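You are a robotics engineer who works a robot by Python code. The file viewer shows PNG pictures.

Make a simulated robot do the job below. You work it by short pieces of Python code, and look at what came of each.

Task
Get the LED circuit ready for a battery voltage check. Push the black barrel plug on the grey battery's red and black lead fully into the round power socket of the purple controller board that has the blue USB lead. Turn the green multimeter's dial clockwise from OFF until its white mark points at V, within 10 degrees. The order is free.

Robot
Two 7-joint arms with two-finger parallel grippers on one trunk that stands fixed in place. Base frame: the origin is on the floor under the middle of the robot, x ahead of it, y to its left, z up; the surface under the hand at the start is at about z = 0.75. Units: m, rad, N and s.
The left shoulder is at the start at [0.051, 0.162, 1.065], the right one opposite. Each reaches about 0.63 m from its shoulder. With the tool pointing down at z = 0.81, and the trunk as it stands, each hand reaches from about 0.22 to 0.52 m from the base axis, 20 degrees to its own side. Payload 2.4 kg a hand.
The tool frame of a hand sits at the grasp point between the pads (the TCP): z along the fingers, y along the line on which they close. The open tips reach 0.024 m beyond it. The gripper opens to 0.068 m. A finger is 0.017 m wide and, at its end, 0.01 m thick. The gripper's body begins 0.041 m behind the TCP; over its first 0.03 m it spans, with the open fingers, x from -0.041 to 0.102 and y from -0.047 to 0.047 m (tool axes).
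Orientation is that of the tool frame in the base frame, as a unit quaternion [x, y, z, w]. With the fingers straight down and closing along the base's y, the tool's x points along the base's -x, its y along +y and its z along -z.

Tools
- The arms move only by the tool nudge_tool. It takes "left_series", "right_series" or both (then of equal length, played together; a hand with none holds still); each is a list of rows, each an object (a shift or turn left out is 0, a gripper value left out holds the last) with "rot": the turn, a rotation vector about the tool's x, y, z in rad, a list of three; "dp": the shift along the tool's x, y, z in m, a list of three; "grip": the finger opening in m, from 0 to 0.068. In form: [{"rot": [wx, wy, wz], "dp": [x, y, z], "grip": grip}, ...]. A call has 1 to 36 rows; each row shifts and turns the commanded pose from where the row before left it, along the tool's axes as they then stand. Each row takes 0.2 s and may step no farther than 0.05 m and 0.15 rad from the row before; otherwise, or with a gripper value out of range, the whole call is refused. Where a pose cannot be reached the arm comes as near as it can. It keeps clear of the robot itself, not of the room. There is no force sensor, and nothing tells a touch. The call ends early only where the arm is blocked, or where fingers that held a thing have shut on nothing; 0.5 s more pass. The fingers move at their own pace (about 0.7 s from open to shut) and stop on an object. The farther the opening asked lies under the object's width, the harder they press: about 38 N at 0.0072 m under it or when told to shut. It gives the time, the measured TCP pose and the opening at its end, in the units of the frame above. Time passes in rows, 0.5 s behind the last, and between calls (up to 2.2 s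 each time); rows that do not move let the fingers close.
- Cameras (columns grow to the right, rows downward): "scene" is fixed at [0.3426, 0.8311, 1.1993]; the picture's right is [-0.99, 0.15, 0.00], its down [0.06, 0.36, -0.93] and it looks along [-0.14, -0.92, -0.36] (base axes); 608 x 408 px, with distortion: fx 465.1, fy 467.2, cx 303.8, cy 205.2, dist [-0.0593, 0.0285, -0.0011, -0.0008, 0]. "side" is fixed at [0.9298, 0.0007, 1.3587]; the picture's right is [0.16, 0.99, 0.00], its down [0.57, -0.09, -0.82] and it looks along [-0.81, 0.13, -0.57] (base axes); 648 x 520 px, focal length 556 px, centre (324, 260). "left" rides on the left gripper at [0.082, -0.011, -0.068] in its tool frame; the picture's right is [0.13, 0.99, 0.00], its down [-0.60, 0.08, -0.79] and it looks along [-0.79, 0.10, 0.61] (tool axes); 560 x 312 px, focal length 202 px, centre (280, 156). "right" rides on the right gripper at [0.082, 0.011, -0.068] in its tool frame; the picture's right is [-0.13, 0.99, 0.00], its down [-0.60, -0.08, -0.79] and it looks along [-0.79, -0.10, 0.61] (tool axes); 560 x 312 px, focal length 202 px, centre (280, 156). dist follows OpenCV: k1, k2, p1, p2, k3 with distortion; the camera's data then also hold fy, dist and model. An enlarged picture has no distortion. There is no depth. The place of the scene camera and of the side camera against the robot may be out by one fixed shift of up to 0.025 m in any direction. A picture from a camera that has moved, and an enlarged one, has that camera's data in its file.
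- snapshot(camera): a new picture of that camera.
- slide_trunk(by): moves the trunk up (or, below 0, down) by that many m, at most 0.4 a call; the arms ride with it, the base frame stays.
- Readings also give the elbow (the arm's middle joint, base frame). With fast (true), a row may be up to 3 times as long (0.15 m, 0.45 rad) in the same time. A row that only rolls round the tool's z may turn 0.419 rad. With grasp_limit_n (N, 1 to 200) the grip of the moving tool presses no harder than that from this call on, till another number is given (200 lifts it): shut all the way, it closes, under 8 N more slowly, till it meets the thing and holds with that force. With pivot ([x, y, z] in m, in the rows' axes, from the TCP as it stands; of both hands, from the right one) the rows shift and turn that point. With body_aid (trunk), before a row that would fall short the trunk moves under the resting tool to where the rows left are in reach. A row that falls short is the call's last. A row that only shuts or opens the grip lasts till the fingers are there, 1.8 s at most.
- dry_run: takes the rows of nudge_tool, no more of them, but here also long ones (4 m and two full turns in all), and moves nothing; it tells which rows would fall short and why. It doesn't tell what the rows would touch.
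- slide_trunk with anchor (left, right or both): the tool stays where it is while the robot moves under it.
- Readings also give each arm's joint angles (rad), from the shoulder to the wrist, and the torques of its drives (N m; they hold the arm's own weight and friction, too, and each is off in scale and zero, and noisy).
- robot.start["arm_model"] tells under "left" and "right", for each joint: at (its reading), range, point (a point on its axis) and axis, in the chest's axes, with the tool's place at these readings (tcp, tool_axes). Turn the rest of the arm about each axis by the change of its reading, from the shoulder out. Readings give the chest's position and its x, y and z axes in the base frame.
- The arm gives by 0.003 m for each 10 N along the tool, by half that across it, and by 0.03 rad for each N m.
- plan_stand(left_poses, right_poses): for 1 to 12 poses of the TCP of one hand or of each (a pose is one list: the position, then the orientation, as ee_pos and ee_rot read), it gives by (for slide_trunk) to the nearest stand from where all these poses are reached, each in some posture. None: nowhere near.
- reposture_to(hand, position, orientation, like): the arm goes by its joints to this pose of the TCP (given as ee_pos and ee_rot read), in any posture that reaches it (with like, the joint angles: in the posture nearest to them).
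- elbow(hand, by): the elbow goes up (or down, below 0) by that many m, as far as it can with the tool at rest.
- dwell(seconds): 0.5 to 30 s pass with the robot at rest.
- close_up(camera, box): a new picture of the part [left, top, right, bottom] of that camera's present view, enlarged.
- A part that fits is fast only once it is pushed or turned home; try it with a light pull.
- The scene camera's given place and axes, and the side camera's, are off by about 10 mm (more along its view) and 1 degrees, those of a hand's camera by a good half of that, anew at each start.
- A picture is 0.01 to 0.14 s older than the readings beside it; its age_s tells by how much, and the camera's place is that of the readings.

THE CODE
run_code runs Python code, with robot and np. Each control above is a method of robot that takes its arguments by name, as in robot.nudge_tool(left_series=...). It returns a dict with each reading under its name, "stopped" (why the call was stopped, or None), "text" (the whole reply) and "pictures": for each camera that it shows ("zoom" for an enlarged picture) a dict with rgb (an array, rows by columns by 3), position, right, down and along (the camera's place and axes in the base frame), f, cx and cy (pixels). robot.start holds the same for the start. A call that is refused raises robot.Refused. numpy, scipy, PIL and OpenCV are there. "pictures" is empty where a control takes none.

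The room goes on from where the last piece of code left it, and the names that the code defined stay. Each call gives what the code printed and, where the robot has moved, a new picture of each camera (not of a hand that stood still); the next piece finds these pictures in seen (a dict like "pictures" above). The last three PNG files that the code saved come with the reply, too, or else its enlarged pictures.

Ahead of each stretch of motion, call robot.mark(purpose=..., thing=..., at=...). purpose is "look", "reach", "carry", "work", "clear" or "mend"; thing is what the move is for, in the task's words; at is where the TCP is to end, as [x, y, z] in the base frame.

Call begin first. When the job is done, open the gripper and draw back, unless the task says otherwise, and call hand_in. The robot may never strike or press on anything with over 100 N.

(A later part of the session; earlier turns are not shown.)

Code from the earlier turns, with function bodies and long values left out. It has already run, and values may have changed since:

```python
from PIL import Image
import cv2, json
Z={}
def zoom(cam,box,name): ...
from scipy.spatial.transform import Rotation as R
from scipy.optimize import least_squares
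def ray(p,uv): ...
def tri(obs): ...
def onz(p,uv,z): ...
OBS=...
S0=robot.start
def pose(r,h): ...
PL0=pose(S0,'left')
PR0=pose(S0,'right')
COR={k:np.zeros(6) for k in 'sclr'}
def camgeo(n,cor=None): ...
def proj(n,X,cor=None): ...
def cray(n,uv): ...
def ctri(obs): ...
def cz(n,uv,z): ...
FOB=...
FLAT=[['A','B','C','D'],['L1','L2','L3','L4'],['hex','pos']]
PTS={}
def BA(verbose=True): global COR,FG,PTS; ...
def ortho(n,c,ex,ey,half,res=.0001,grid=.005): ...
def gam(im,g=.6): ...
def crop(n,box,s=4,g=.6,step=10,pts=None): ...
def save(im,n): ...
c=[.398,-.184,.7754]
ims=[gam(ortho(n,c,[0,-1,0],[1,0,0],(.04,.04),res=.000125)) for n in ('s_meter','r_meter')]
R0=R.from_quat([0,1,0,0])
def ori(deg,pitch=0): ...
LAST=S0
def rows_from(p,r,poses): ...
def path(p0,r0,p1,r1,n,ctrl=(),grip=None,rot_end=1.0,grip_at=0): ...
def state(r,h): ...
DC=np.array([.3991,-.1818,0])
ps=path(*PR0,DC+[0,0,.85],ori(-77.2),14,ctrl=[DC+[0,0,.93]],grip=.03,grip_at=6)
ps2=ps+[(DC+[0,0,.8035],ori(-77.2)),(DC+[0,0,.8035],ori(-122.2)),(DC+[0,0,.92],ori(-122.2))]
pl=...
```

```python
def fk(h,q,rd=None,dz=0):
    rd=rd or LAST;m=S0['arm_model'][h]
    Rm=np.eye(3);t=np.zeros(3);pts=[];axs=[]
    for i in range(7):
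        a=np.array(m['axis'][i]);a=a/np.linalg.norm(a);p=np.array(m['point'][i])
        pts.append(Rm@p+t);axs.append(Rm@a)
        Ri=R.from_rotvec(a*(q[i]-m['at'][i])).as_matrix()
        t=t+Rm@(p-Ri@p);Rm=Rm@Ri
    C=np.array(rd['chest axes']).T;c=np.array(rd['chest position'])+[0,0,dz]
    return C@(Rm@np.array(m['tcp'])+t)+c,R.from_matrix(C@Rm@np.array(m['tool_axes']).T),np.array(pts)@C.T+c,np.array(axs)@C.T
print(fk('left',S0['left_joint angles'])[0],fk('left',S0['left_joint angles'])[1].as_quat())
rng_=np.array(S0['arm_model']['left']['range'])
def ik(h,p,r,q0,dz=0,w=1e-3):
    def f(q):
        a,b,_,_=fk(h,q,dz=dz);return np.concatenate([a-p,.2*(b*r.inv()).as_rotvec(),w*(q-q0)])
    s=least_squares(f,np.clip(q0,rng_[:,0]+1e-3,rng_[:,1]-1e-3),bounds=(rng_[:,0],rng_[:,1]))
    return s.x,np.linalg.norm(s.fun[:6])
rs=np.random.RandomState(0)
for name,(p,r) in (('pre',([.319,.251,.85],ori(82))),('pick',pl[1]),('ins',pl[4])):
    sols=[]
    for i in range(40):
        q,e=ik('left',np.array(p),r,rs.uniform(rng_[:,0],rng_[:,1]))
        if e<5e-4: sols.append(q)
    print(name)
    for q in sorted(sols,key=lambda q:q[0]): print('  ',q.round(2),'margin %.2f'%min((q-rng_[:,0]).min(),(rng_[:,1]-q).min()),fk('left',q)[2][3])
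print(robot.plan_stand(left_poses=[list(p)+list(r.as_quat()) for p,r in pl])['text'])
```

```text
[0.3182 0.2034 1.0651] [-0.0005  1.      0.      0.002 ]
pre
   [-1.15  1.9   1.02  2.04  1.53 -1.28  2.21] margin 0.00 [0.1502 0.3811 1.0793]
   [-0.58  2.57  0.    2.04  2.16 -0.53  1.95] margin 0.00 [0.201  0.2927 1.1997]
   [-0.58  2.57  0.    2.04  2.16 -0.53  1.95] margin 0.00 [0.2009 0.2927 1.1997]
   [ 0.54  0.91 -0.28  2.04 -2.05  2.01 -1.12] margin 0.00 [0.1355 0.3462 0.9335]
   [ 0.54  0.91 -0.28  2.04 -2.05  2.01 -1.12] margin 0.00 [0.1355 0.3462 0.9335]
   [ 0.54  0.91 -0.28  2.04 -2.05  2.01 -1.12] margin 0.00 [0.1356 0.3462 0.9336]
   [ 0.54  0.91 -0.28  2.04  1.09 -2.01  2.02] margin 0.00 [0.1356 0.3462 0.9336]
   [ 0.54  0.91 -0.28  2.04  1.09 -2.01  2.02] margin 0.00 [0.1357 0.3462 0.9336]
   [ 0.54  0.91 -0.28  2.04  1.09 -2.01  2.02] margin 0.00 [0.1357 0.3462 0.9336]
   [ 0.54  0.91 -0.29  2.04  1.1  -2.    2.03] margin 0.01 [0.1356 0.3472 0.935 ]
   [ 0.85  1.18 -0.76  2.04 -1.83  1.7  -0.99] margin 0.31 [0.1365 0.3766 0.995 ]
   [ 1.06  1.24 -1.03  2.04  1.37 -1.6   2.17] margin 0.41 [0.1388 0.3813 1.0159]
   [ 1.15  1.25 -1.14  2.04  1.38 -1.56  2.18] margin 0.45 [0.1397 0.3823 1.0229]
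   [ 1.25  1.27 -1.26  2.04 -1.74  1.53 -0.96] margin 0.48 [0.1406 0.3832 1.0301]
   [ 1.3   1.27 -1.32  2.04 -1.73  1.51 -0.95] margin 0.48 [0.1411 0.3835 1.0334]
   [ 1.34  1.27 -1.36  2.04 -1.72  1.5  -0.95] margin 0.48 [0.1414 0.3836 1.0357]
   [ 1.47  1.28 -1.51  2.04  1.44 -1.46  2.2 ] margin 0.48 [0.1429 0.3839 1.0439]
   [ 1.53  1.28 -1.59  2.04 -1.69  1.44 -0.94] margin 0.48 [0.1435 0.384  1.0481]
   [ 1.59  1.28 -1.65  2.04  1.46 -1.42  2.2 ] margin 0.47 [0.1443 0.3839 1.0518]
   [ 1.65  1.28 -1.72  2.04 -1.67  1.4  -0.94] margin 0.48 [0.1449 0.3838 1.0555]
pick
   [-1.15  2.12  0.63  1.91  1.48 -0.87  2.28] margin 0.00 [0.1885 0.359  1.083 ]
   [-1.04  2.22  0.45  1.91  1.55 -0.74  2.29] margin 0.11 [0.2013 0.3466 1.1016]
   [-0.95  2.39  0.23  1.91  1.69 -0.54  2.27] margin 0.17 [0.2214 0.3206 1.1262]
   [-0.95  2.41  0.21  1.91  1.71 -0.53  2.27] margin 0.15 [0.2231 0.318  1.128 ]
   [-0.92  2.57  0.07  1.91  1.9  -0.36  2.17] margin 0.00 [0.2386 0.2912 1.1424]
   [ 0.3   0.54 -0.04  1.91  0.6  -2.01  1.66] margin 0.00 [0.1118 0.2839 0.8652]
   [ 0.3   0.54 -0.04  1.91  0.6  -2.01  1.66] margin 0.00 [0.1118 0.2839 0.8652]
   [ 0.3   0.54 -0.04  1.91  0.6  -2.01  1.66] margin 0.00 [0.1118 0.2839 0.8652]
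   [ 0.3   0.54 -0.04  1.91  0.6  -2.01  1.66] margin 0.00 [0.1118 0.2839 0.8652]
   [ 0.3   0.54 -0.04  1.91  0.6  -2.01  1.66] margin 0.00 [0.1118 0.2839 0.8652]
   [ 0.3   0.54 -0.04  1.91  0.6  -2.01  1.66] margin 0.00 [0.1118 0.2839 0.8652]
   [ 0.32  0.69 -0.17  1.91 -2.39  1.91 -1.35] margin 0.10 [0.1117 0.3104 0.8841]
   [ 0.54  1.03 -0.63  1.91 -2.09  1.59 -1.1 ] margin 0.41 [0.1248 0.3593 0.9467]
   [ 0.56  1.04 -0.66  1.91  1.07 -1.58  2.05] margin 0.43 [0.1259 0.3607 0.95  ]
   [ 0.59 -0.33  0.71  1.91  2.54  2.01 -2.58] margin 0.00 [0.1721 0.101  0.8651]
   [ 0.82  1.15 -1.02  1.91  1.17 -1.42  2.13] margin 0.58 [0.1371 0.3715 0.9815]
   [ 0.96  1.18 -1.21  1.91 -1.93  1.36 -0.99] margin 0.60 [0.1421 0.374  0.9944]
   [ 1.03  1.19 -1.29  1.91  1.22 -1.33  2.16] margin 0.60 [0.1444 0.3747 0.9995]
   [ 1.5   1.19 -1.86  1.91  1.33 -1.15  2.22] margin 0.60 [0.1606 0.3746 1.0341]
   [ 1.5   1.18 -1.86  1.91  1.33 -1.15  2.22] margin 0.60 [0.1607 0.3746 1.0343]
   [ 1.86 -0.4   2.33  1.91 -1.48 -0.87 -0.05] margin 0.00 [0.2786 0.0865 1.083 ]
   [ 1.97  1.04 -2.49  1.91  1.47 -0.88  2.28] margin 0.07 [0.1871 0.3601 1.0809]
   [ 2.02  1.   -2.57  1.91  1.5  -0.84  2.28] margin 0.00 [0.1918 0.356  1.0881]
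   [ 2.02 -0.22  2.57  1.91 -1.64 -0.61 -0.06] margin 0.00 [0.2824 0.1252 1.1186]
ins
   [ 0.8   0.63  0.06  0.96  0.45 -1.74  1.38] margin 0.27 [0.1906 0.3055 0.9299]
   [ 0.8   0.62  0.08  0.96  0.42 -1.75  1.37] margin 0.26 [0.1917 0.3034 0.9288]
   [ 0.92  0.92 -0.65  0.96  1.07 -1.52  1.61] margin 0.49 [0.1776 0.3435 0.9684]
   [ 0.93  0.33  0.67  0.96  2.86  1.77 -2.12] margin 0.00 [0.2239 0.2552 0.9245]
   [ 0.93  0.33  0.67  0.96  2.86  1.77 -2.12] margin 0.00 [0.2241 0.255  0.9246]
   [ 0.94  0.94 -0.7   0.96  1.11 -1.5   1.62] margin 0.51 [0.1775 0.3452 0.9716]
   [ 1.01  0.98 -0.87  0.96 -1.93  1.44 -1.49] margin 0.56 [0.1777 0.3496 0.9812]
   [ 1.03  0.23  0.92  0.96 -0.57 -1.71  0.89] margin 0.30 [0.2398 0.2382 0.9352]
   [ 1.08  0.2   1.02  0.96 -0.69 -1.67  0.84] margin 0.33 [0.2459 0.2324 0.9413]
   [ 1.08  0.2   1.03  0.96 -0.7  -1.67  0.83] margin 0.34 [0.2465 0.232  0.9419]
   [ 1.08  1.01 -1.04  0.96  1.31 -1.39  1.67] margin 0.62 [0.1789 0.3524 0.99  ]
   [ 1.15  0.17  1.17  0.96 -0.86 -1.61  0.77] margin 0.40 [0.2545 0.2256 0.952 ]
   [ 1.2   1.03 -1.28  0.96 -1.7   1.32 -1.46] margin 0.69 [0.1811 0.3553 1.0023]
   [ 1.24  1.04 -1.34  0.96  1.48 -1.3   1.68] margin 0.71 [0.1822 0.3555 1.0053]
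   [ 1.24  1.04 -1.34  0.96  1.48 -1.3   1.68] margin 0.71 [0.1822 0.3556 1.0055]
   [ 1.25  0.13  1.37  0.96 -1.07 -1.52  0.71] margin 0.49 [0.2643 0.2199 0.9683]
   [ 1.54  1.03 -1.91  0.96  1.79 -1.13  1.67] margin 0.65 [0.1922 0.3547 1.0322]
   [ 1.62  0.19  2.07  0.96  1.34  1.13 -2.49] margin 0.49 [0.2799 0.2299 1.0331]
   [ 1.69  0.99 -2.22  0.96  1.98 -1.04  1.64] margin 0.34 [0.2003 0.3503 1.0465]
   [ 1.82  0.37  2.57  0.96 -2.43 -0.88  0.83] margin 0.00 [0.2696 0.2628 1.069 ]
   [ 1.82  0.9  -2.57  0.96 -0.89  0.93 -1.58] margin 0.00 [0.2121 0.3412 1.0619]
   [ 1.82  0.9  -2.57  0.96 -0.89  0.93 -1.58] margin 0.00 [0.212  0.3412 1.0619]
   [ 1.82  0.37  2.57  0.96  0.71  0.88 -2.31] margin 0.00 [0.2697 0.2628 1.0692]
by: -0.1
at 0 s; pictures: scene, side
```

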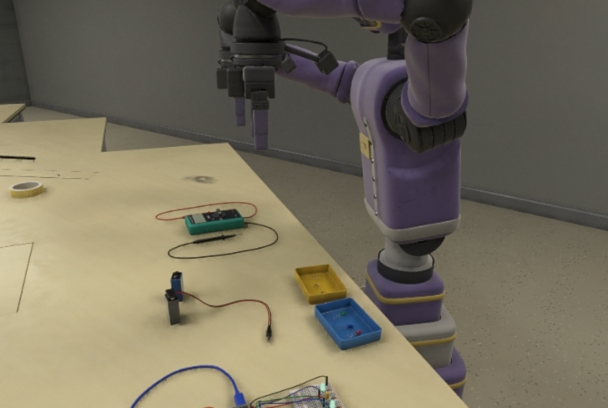

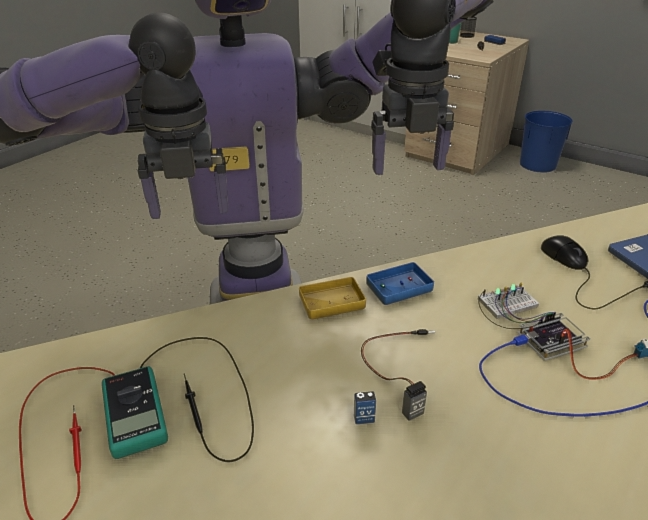

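```python
robot.mark(purpose='reach',thing="green multimeter's dial",at=[DC[0],DC[1],.8035])
ps=path(*PR0,DC+[0,0,.835],ori(-77.2),15,ctrl=[DC+[0,0,.93]],grip=.028,grip_at=6)
LAST=robot.nudge_tool(right_series=rows_from(*PR0,ps))
state(LAST,'right');PR1=pose(LAST,'right')
zoom('right',[190,55,350,145],'r1')
zoom('side',[70,330,200,450],'s1')
zoom('scene',[175,175,265,240],'c1')
```

```text
right t 4.0 p [ 0.397  -0.1823  0.835 ] head -76.93 z [-0.0025 -0.0031 -1.    ] grip 0.0281 stopped None
  q [1.641, 0.848, -1.733, 1.674, -1.635, 1.37, -0.963] tau [8.69, -0.56, 4.42, 0.43, 0.05, 0.05, -0.02] elbow [0.2273, -0.3237, 1.0489] chest [0.0368, 0.0002, 1.0649]
r1 (312, 560, 3) {'position': array([ 0.3892, -0.0992,  0.9037]), 'right': array([ 0.995 ,  0.0991, -0.0041]), 'down': array([ 0.0633, -0.6033,  0.795 ]), 'along': array([ 0.0763, -0.7913, -0.6066]), 'f': 701.6, 'cx': 314.7, 'cy': 350.1, 'age_s': 0.124}
s1 (520, 648, 3) {'position': array([0.9298, 0.0007, 1.3587]), 'right': array([0.1588, 0.9873, 0.    ]), 'down': array([ 0.567 , -0.0912, -0.8186]), 'along': array([-0.8083,  0.13  , -0.5743]), 'f': 2408.1, 'cx': 1143.0, 'cy': -303.3, 'age_s': 0.103}
c1 (410, 608, 3) {'position': array([0.3426, 0.8311, 1.1993]), 'right': array([-0.9881,  0.1538,  0.    ]), 'down': array([ 0.0558,  0.3582, -0.932 ]), 'along': array([-0.1434, -0.9209, -0.3625]), 'f': 2929.3, 'cx': 833.3, 'cy': 190.0, 'age_s': 0.1}
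at 4 s; pictures: scene, right, side, r1.png, s1.png, c1.png
```

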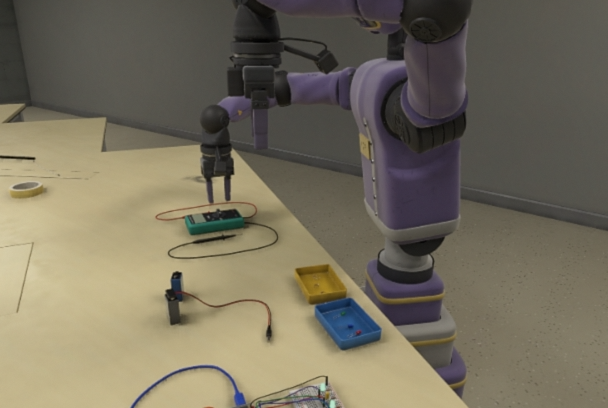

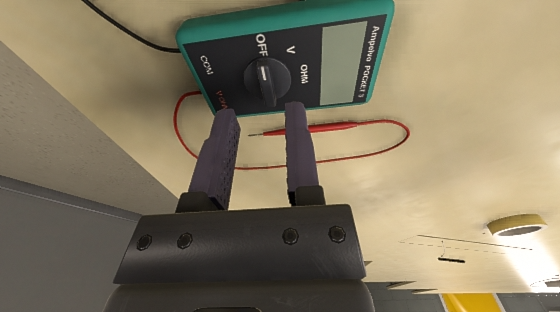

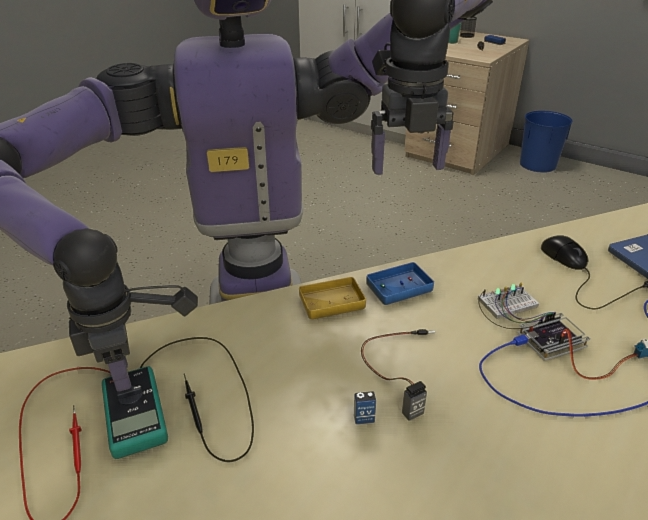

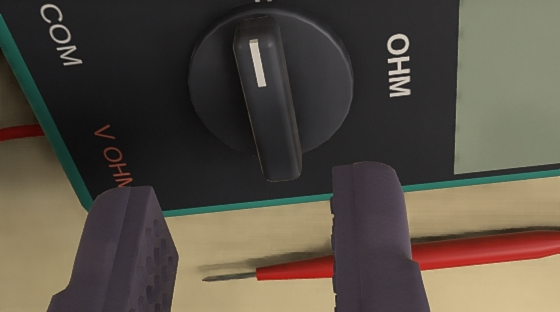

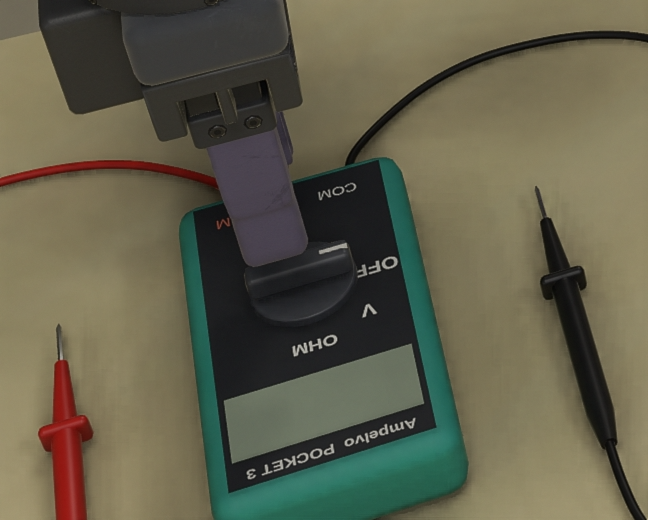

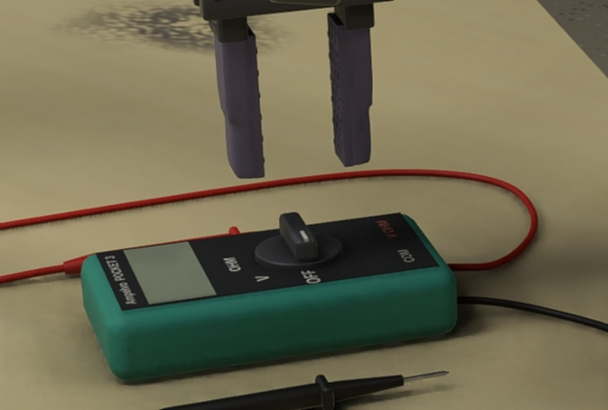

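```python
zoom('right',[190,10,390,122],'r1b')
save(crop('r1b',(130,20,520,290),3,step=20),'o1')
save(crop('s_meter',(180,130,420,400),4),'o2')
save(crop('c1',(200,130,400,290),5),'o3')
for k in ('L1','L2','L3','L4','V'): print(k,proj('r1b',PTS[k]))
for n in ('r1','c1','s1'):
    for sx in (1,-1):
        for sy in (1,-1): print(n,sx,sy,proj(n,PR1[0]+PR1[1].apply([sx*.008,sy*.0149,.024])))
```

```text
r1b (312, 560, 3) {'position': array([ 0.3892, -0.0992,  0.9037]), 'right': array([ 0.995 ,  0.0991, -0.0041]), 'down': array([ 0.0633, -0.6033,  0.795 ]), 'along': array([ 0.0763, -0.7913, -0.6066]), 'f': 563.7, 'cx': 252.1, 'cy': 406.7, 'age_s': 0.124}
L1 [366.5298 267.8533]
L2 [374.8654  56.7019]
L3 [496.4518  40.4977]
L4 [453.4794 259.6775]
V [287.2753 117.1625]
r1 1 1 [341.5747 163.9971]
r1 1 -1 [159.1913 182.9979]
r1 -1 1 [349.9033 237.7664]
r1 -1 -1 [185.4285 253.2645]
c1 1 1 [263.836  176.4883]
c1 1 -1 [344.2029 166.1775]
c1 -1 1 [254.9613 161.9599]
c1 -1 -1 [334.3996 151.9175]
s1 1 1 [310.6549 227.0572]
s1 1 -1 [299.4166 159.4455]
s1 -1 1 [254.9043 242.5928]
s1 -1 -1 [245.303  174.0516]
at 4 s; pictures: o1.png, o2.png, o3.png
```

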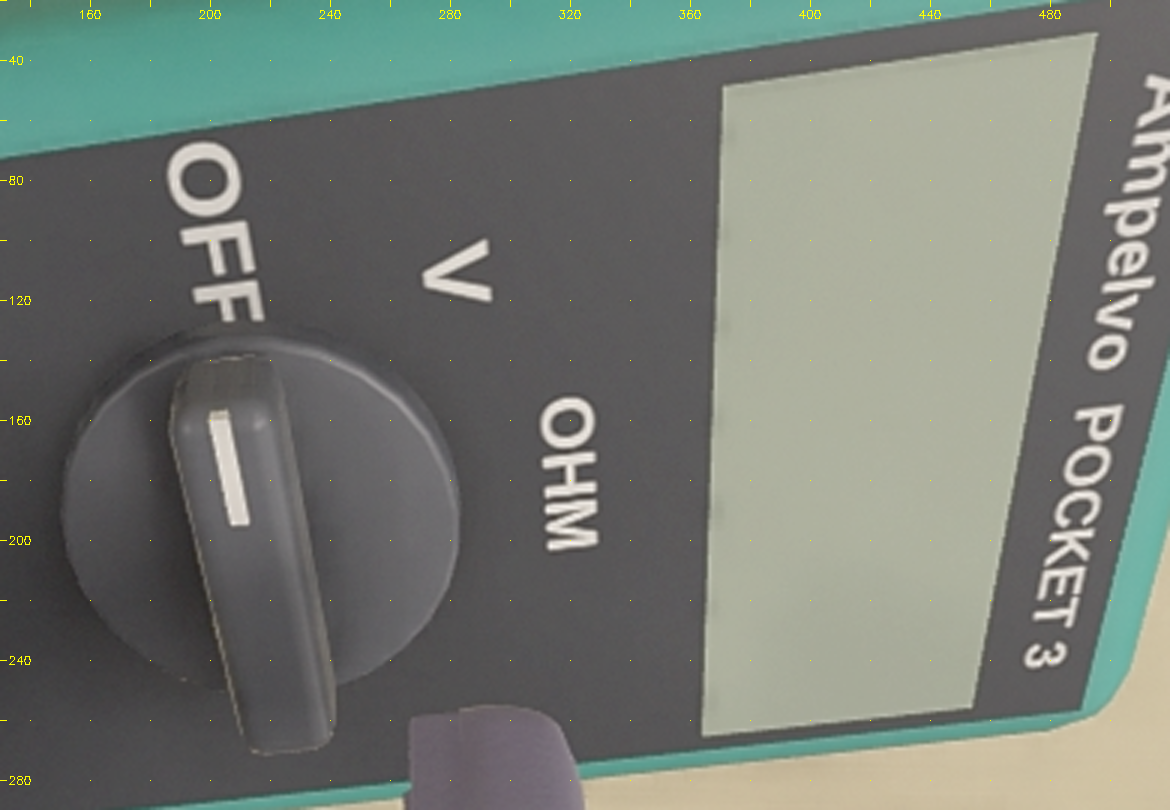

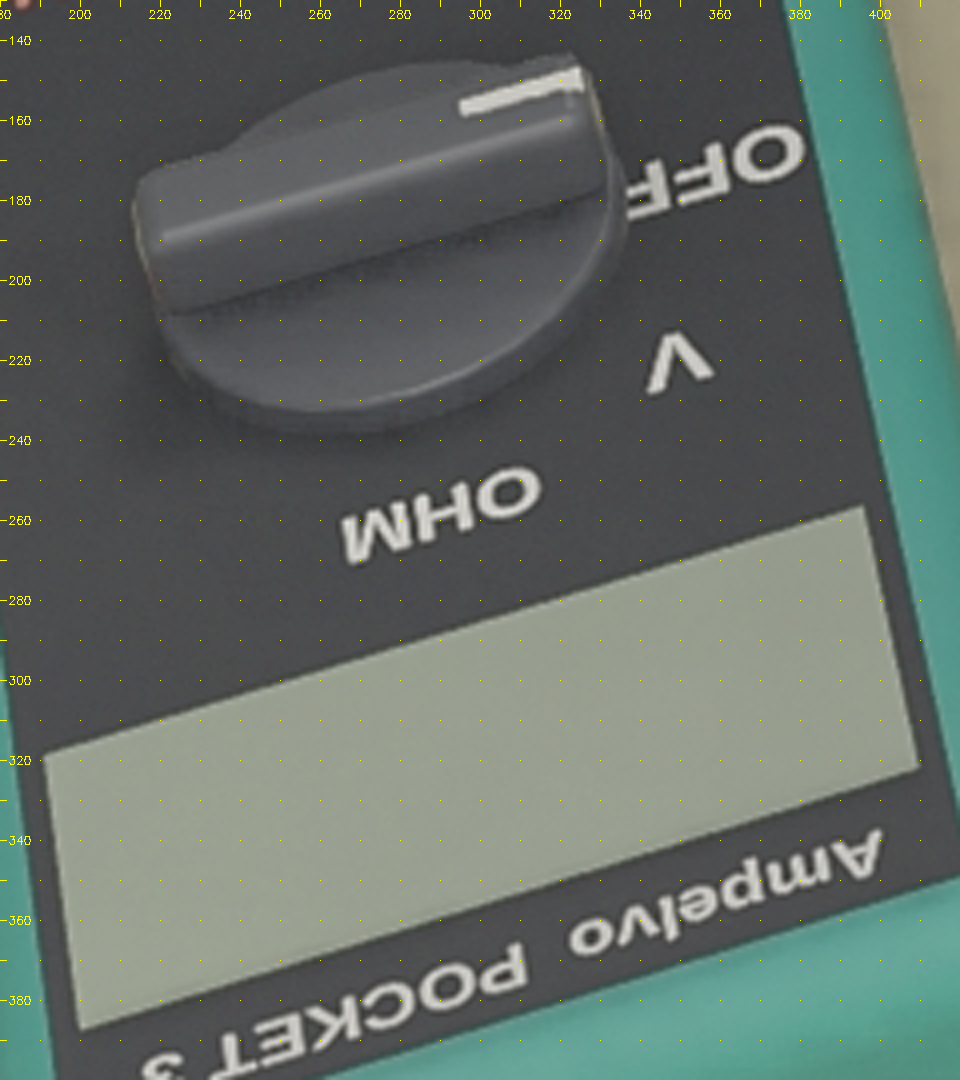

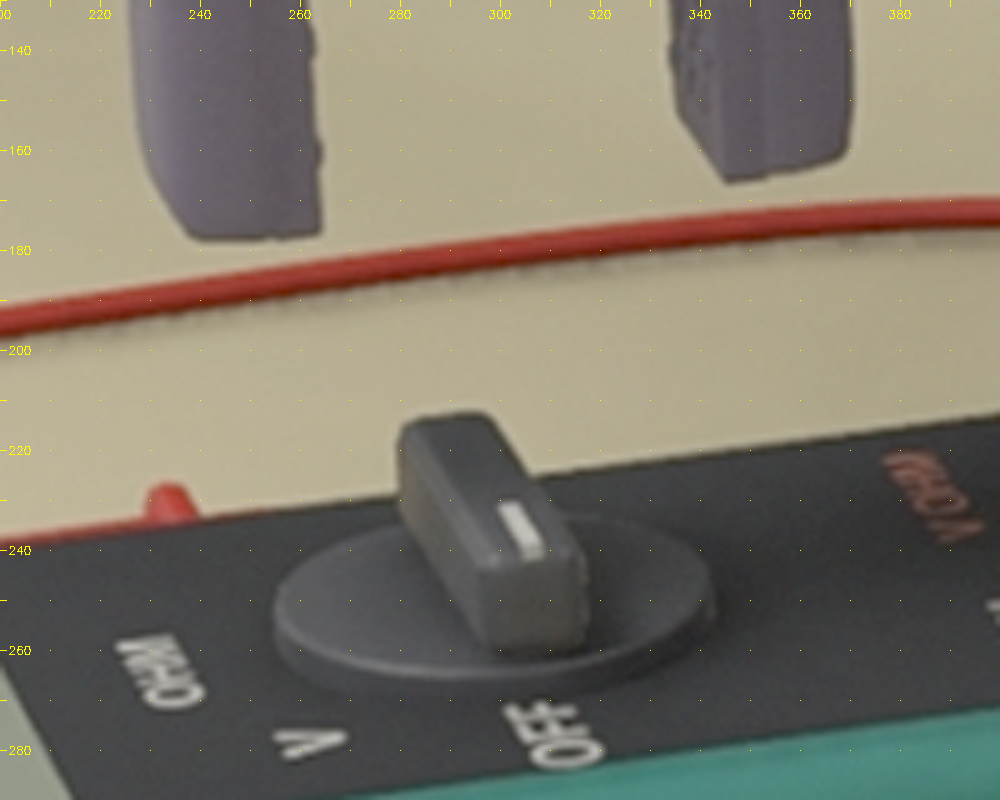

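```python
def tcp_from_cam(n):
    p=Z[n];s=1 if n[0]=='l' else -1
    ri=np.array([s*.130,.9915,0]);al=np.array([-.7858,s*.1030,.6099]);Mn=R.from_matrix(np.stack([ri,np.cross(al,ri),al],1))
    r=R.from_matrix(np.stack([p['right'],p['down'],p['along']],1))*Mn.inv()
    return p['position']-r.apply([.0823,-s*.0110,-.0682]),r
def show(P):
    M=P[1].as_matrix();print(P[0],'head %.2f'%np.degrees(np.arctan2(-M[1,0],-M[0,0])),'z',M[:,2])
CL0=tcp_from_cam('l_f');CR0=tcp_from_cam('r_f');CR1=tcp_from_cam('r1')
for P in (PL0,CL0,PR0,CR0,PR1,CR1): show(P)
FOB=[(f[0],f[1],CL0 if f[2] is PL0 else CR0)+f[3:] for f in FOB]
FOB+=[('r1',(332,166),CR1,1,1,.014,0,.0002),('r1',(152,186),CR1,1,-1,.014,0,.0002),('r1',(179,256),CR1,-1,-1,.014,0,.0004),
('c1',(264.3,177),CR1,1,1,.014,0,.0005),('c1',(345,167),CR1,1,-1,.014,0,.0005),('c1',(335.5,153),CR1,-1,-1,.014,0,.0005)]
OBS['L1']=[('s_meter',(191,318.7)),('r_meter',(270,228)),('c_meter',(181,160)),('r1b',(364,265.3))]
OBS['L2']=[('s_meter',(396,256.2)),('r_meter',(350,194)),('c_meter',(210,218)),('r1b',(371,48.7))]
OBS['L3']=[('s_meter',(410,321.7)),('r_meter',(375,235)),('c_meter',(139,226)),('r1b',(496,30.7))]
OBS['L4']=[('s_meter',(199.7,387.5)),('r_meter',(292,264)),('c_meter',(113,169)),('r1b',(454,255.7))]
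OBS['V']=[('s_meter',(349.3,219.5)),('r_meter',(319,169)),('c1',(262.5,278.5)),('r1b',(282.3,111))]
OBS['m_in']=[('s_meter',(295,157)),('c1',(301.8,230.7)),('r1b',(209.7,195)),('r_meter',(276,153))]
OBS['m_out']=[('s_meter',(325.2,148.7)),('c1',(306.5,240)),('r1b',(203.3,160))]
BA()
a=PTS['m_in'];b=PTS['m_out'];print('mark heading',np.degrees(np.arctan2(*(b-a)[1::-1])))
c=np.array([.399,-.181,0])
ims=[gam(ortho(n,c+[0,0,z],[0,-1,0],[1,0,0],(.025,.025),res=.0001)) for n,z in (('s_meter',PTS['V'][2]+.002),('r1b',PTS['V'][2]+.002),('r1b',a[2]-.001))]
for im in ims:
    cv2.circle(im,(250,250),160,(255,255,0),1);cv2.circle(im,(250,250),2,(255,255,0),-1)
save(np.hstack(ims),'o1')
```

```text
[0.323  0.2045 1.0638] head 0.11 z [ 0.  0. -1.]
[0.3235 0.2048 1.063 ] head 0.05 z [-0.0001 -0.0006 -1.    ]
[ 0.3445 -0.0702  1.0405] head -0.00 z [ 0.     0.002 -1.   ]
[ 0.3442 -0.0689  1.0409] head 0.04 z [ 0.0002  0.0006 -1.    ]
[ 0.397  -0.1823  0.835 ] head -76.93 z [-0.0025 -0.0031 -1.    ]
[ 0.397  -0.1821  0.8358] head -76.84 z [-0.0037 -0.0045 -1.    ]
cost 22.757354642751068 179 72 FG [-0.0006  0.0007 -0.0001]
s [-0.0007  0.0122 -0.0012 -0.0001 -0.0026  0.0077] [0.0026 0.0027 0.001  0.0037 0.0035 0.0009]
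c [-0.0173  0.0129 -0.0141  0.0034  0.0041 -0.0065] [0.0019 0.0019 0.0024 0.002  0.0016 0.0037]
l [ 0.0016 -0.0069 -0.0089 -0.0038 -0.0065 -0.0096] [0.0005 0.0008 0.001  0.0037 0.0028 0.0032]
r [0.0095 0.0007 0.004  0.0014 0.0083 0.0019] [0.0003 0.0006 0.0007 0.002  0.0018 0.0023]
hex [0.4666 0.1187 0.7974] [0.0007 0.0004 0.001 ] [0.09, 0.16, 0.05, 0.14]
pos [0.4671 0.1314 0.7973] [0.0007 0.0004 0.001 ] [0.28, 0.07, 0.09, 0.24]
snap [0.4687 0.1917 0.8014] [0.0009 0.0005 0.001 ] [0.33, 0.31, 0.2, 0.34]
A [0.346  0.4031 0.7681] [0.0015 0.0011 0.0014] [0.15, 0.15]
B [0.3315 0.475  0.7682] [0.0017 0.0013 0.0014] [0.15, 0.15]
C [0.3889 0.4869 0.7682] [0.0016 0.0013 0.0014] [0.08, 0.08]
D [0.4032 0.4153 0.7682] [0.0015 0.0011 0.0014] [0.12, 0.12]
L1 [ 0.4403 -0.1974  0.7774] [0.0003 0.0005 0.0009] [0.46, 0.56, 0.22, 0.1]
L2 [ 0.4278 -0.1449  0.7773] [0.0004 0.0004 0.0009] [0.6, 1.1, 0.58, 0.47]
L3 [ 0.4512 -0.1393  0.7775] [0.0004 0.0004 0.0009] [0.12, 0.44, 0.03, 0.42]
L4 [ 0.4635 -0.1921  0.7774] [0.0004 0.0005 0.0009] [0.21, 0.66, 0.24, 0.63]
V [ 0.412  -0.1588  0.777 ] [0.0003 0.0004 0.0009] [0.32, 0.48, 0.19, 0.2]
tip [0.3226 0.2719 0.7533] [0.0012 0.0007 0.0011] [0.03, 0.03]
m_in [ 0.3973 -0.1729  0.7891] [0.0003 0.0005 0.0009] [0.2, 0.24, 0.12, 0.4]
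m_out [ 0.3955 -0.1649  0.7889] [0.0003 0.0005 0.0009] [0.11, 0.11, 0.14]
mark heading 102.70236780243206
at 4 s; pictures: o1.png
```

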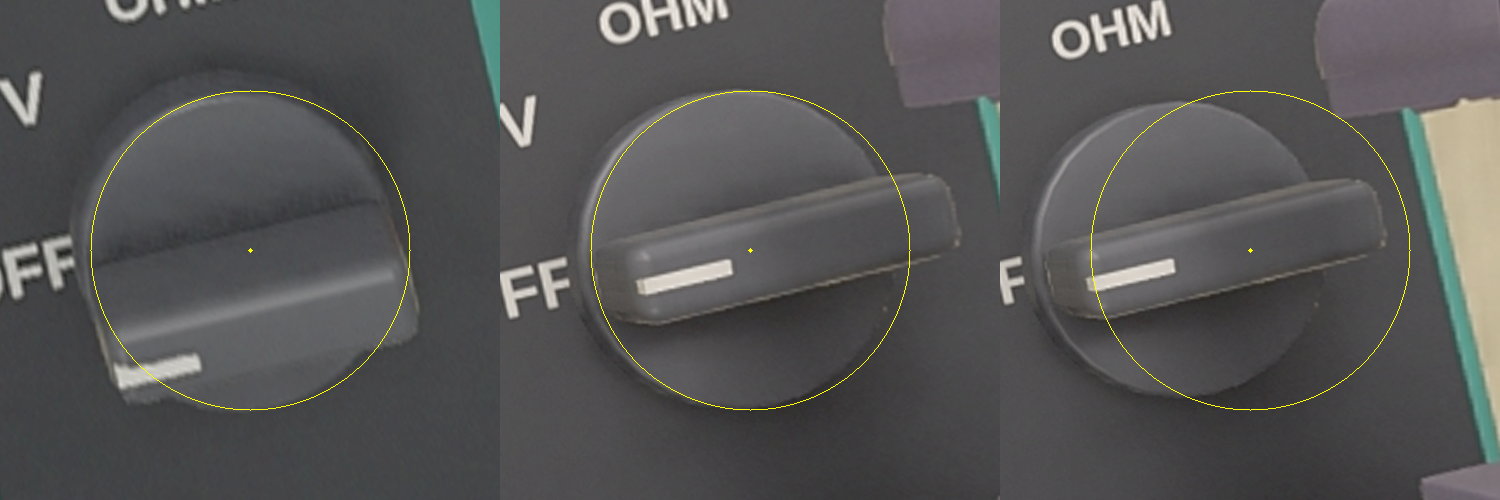

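```python
DC=np.array([.3989,-.1797,0])
cur=((PR1[0]+CR1[0])/2,PR1[1])
robot.mark(purpose='reach',thing="green multimeter's dial",at=[DC[0],DC[1],.8055])
ps=path(*cur,DC+[0,0,.8058],ori(-77.0),5)
LAST=robot.nudge_tool(right_series=rows_from(*cur,ps))
state(LAST,'right');PR2=pose(LAST,'right')
zoom('right',[190,65,350,155],'r2')
zoom('scene',[175,175,265,240],'c2')
CR2=tcp_from_cam('r2');show(CR2)
```

```text
right t 5.5 p [ 0.4003 -0.1798  0.8064] head -77.41 z [-0.0003  0.0028 -1.    ] grip 0.0281 stopped None
  q [1.592, 0.808, -1.789, 1.614, -1.662, 1.274, -0.963] tau [8.11, -0.44, 4.24, -0.25, -0.04, -0.07, -0.02] elbow [0.2324, -0.3195, 1.0411] chest [0.0356, -0.0, 1.0679]
r2 (312, 560, 3) {'position': array([ 0.3926, -0.0969,  0.873 ]), 'right': array([0.996 , 0.0897, 0.    ]), 'down': array([ 0.0549, -0.6088,  0.7914]), 'along': array([ 0.0711, -0.7882, -0.6113]), 'f': 701.6, 'cx': 314.7, 'cy': 315.5, 'age_s': 0.129}
c2 (410, 608, 3) {'position': array([0.3426, 0.8311, 1.1993]), 'right': array([-0.9881,  0.1538,  0.    ]), 'down': array([ 0.0558,  0.3582, -0.932 ]), 'along': array([-0.1434, -0.9209, -0.3625]), 'f': 2929.3, 'cx': 833.3, 'cy': 190.0, 'age_s': 0.106}
[ 0.3998 -0.1795  0.8047] head -77.38 z [-0.0002  0.0018 -1.    ]
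at 5 s; pictures: scene, right, side, r2.png, c2.png
```

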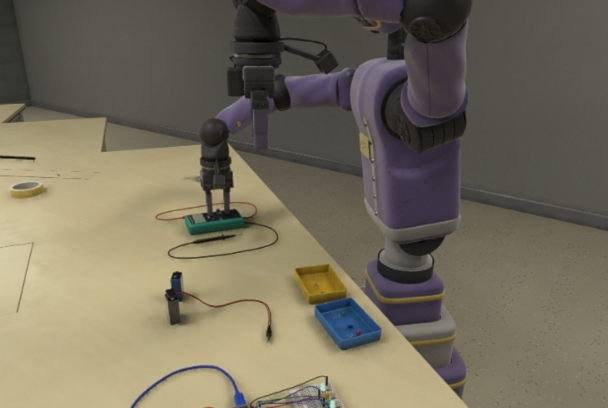

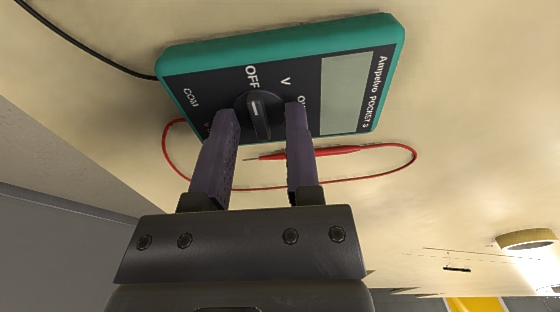

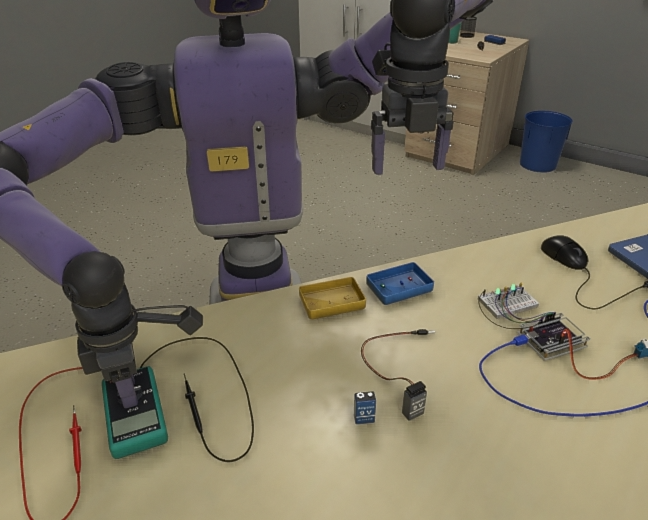

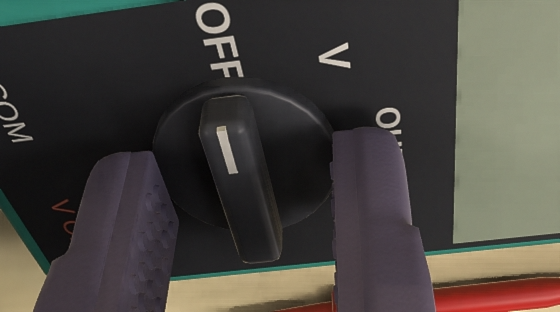

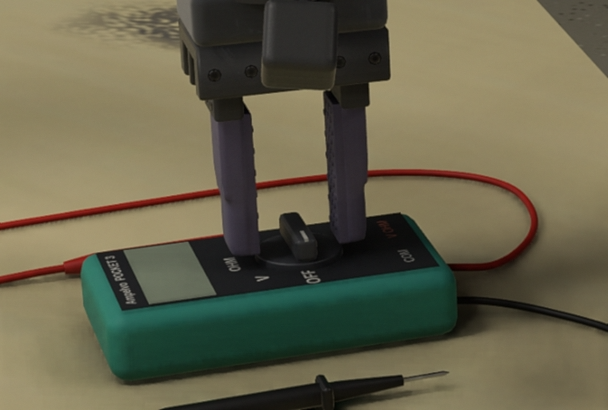

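```python
print(proj('r2',PTS['m_in']),proj('r2',PTS['V']),proj('r2',PTS['L1']))
print([proj('c2',CR2[0]+CR2[1].apply([.008,sy*.0147,.024])) for sy in (1,-1)])
robot.mark(purpose='reach',thing="green multimeter's dial",at=[DC[0],DC[1],.8055])
LAST=robot.nudge_tool(right_series=[{'dp':[0,-.0011,-.0002]},{'grip':0.0}],grasp_limit_n=18)
state(LAST,'right');PR3=pose(LAST,'right')
zoom('right',[190,65,350,155],'r3')
zoom('scene',[175,175,265,240],'c3')
CR3=tcp_from_cam('r3');show(CR3)
```

```text
[232.6578 182.2435] [336.9261  63.0173] [456.6055 251.9303]
[array([261.2548, 259.2214]), array([340.3913, 248.6353])]
right t 7.1 p [ 0.399  -0.1787  0.8061] head -77.34 z [-0.0003  0.0028 -1.    ] grip 0.0074 stopped None
  q [1.592, 0.813, -1.789, 1.625, -1.667, 1.274, -0.958] tau [8.53, -0.38, 4.67, 0.2, 0.01, 0.01, -0.06] elbow [0.2312, -0.3203, 1.0398] chest [0.0356, -0.0, 1.0679]
r3 (312, 560, 3) {'position': array([ 0.3915, -0.0961,  0.8738]), 'right': array([0.9959, 0.0908, 0.0019]), 'down': array([ 0.0539, -0.607 ,  0.7928]), 'along': array([ 0.0731, -0.7894, -0.6095]), 'f': 701.6, 'cx': 314.7, 'cy': 315.5, 'age_s': 0.11}
c3 (410, 608, 3) {'position': array([0.3426, 0.8311, 1.1993]), 'right': array([-0.9881,  0.1538,  0.    ]), 'down': array([ 0.0558,  0.3582, -0.932 ]), 'along': array([-0.1434, -0.9209, -0.3625]), 'f': 2929.3, 'cx': 833.3, 'cy': 190.0, 'age_s': 0.12}
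[ 0.399  -0.1788  0.8056] head -77.32 z [ 0.0019 -0.0004 -1.    ]
at 7 s; pictures: scene, right, side, r3.png, c3.png
```

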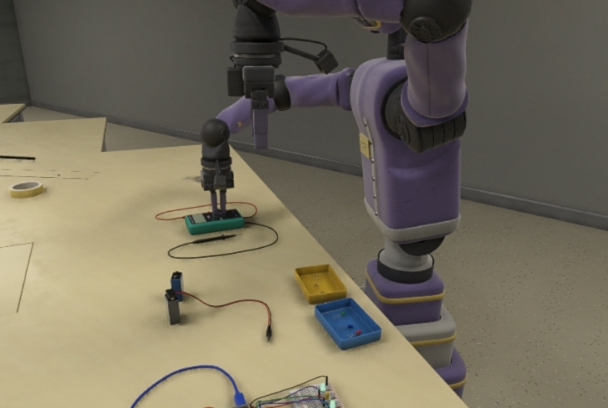

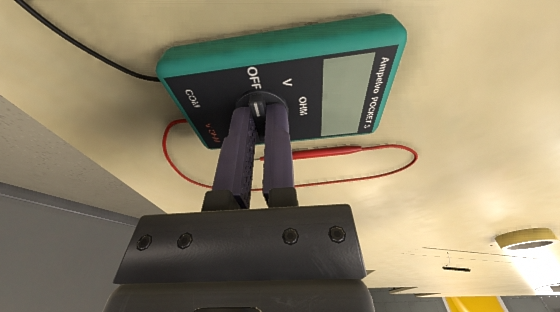

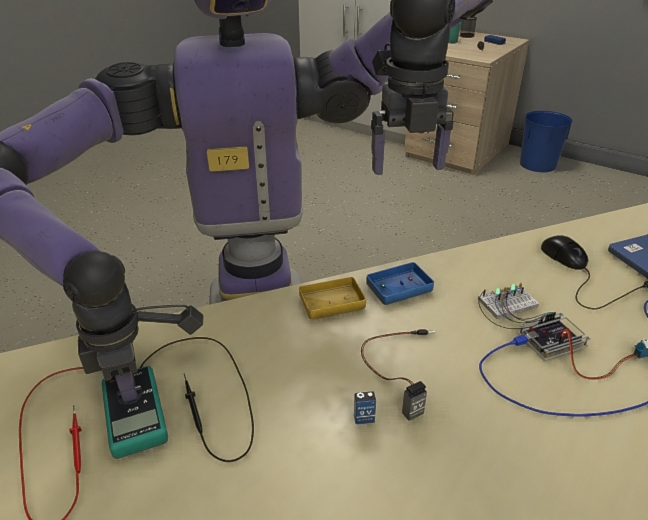

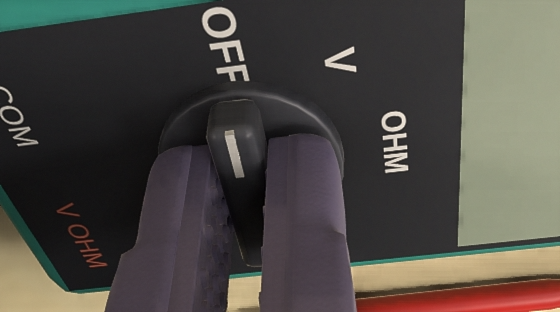

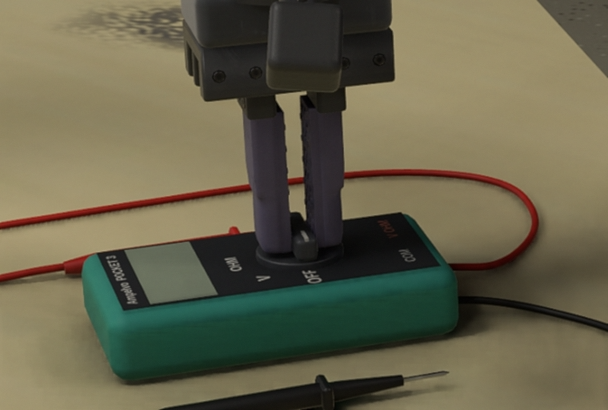

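```python
robot.mark(purpose='work',thing="green multimeter's dial",at=[DC[0],DC[1],.8055])
n=9;t=np.linspace(0,1,n+1);s=np.diff(t*t*(3-2*t))*np.radians(45.3)
LAST=robot.nudge_tool(right_series=[{'rot':[0,0,float(a)]} for a in s],pivot=[-.0005,0,0])
state(LAST,'right');PR4=pose(LAST,'right')
zoom('right',[190,55,350,145],'r4')
zoom('scene',[175,175,265,240],'c4')
zoom('side',[80,355,200,465],'s4')
CR4=tcp_from_cam('r4');show(CR4)
```

```text
right t 9.2 p [ 0.399  -0.1794  0.8058] head -122.61 z [ 0.0018  0.001  -1.    ] grip 0.0074 stopped None
  q [1.562, 0.815, -1.747, 1.62, -1.684, 1.297, -0.173] tau [8.15, -0.12, 4.58, -0.04, -0.02, -0.01, 0.03] elbow [0.2305, -0.3198, 1.0353] chest [0.0356, 0.0001, 1.0679]
r4 (312, 560, 3) {'position': array([ 0.4517, -0.116 ,  0.8741]), 'right': array([ 0.7661, -0.6427, -0.0007]), 'down': array([-0.3923, -0.4684,  0.7917]), 'along': array([-0.5091, -0.6062, -0.6109]), 'f': 701.6, 'cx': 314.7, 'cy': 350.1, 'age_s': 0.116}
c4 (410, 608, 3) {'position': array([0.3426, 0.8311, 1.1993]), 'right': array([-0.9881,  0.1538,  0.    ]), 'down': array([ 0.0558,  0.3582, -0.932 ]), 'along': array([-0.1434, -0.9209, -0.3625]), 'f': 2929.3, 'cx': 833.3, 'cy': 190.0, 'age_s': 0.126}
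s4 (520, 648, 3) {'position': array([0.9298, 0.0007, 1.3587]), 'right': array([0.1588, 0.9873, 0.    ]), 'down': array([ 0.567 , -0.0912, -0.8186]), 'along': array([-0.8083,  0.13  , -0.5743]), 'f': 2627.1, 'cx': 1193.8, 'cy': -449.1, 'age_s': 0.129}
[ 0.3982 -0.1794  0.8058] head -122.53 z [ 0.0003  0.0015 -1.    ]
at 9 s; pictures: scene, right, side, r4.png, c4.png, s4.png
```

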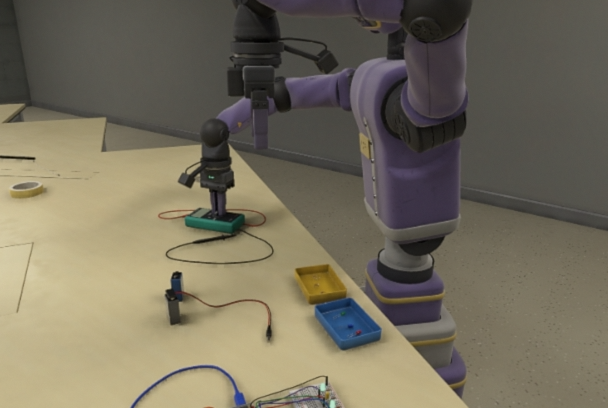

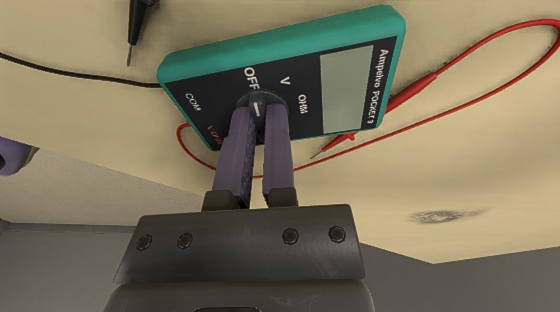

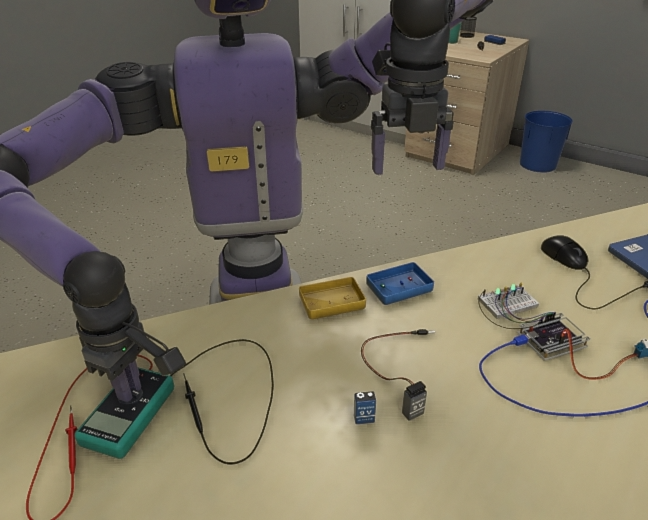

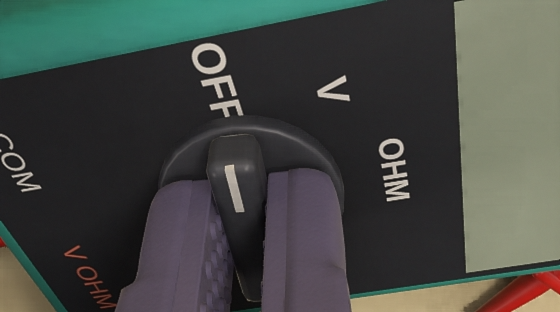

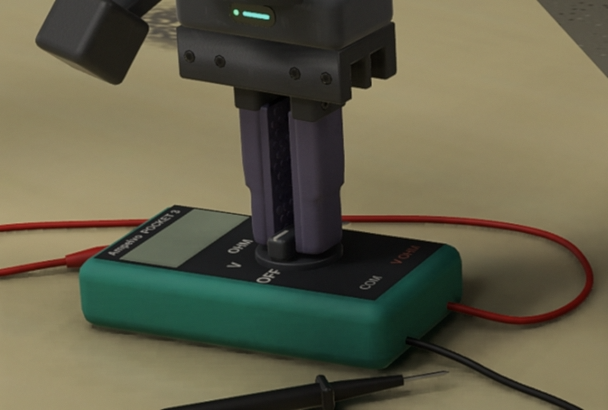

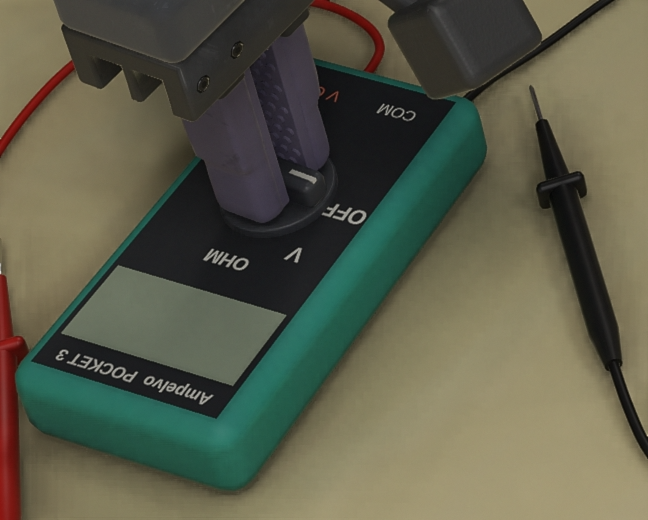

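```python
def hd(a,b): d=b-a;return np.degrees(np.arctan2(d[1],d[0]))
zf=.7774
print('meter heading start',hd(cz('s_meter',(191,318.7),zf),cz('s_meter',(396,256.2),zf)),'now',hd(cz('s4',(119,266),zf),cz('s4',(286,315),zf)))
robot.mark(purpose='mend',thing="green multimeter",at=[DC[0],DC[1],.8055])
n=9;t=np.linspace(0,1,n+1);s=-np.diff(t*t*(3-2*t))*np.radians(46)
LAST=robot.nudge_tool(right_series=[{'rot':[0,0,float(a)]} for a in s],pivot=[-.0003,0,0])
state(LAST,'right');PR5=pose(LAST,'right');T5=np.array(LAST['right_joint torques'])
zoom('right',[190,55,350,145],'r5')
zoom('side',[80,355,200,465],'s5')
CR5=tcp_from_cam('r5');show(CR5)
```

```text
meter heading start 103.34893063686995 now 62.32176227767194
right t 11.2 p [ 0.3994 -0.1799  0.8056] head -76.77 z [-0.0044  0.0009 -1.    ] grip 0.0074 stopped None
  q [1.593, 0.81, -1.789, 1.616, -1.662, 1.276, -0.976] tau [8.65, 0.2, 4.7, 0.36, 0.02, -0.01, -0.12] elbow [0.232, -0.3182, 1.0419] chest [0.0358, -0.0, 1.0677]
r5 (312, 560, 3) {'position': array([ 0.3911, -0.0973,  0.874 ]), 'right': array([ 0.9947,  0.1031, -0.0019]), 'down': array([ 0.0644, -0.607 ,  0.7921]), 'along': array([ 0.0806, -0.788 , -0.6103]), 'f': 701.6, 'cx': 314.7, 'cy': 350.1, 'age_s': 0.11}
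s5 (520, 648, 3) {'position': array([0.9298, 0.0007, 1.3587]), 'right': array([0.1588, 0.9873, 0.    ]), 'down': array([ 0.567 , -0.0912, -0.8186]), 'along': array([-0.8083,  0.13  , -0.5743]), 'f': 2627.1, 'cx': 1193.8, 'cy': -449.1, 'age_s': 0.123}
[ 0.3993 -0.1799  0.8057] head -76.61 z [-0.0019  0.0004 -1.    ]
at 11 s; pictures: scene, right, side, r5.png, s5.png
```

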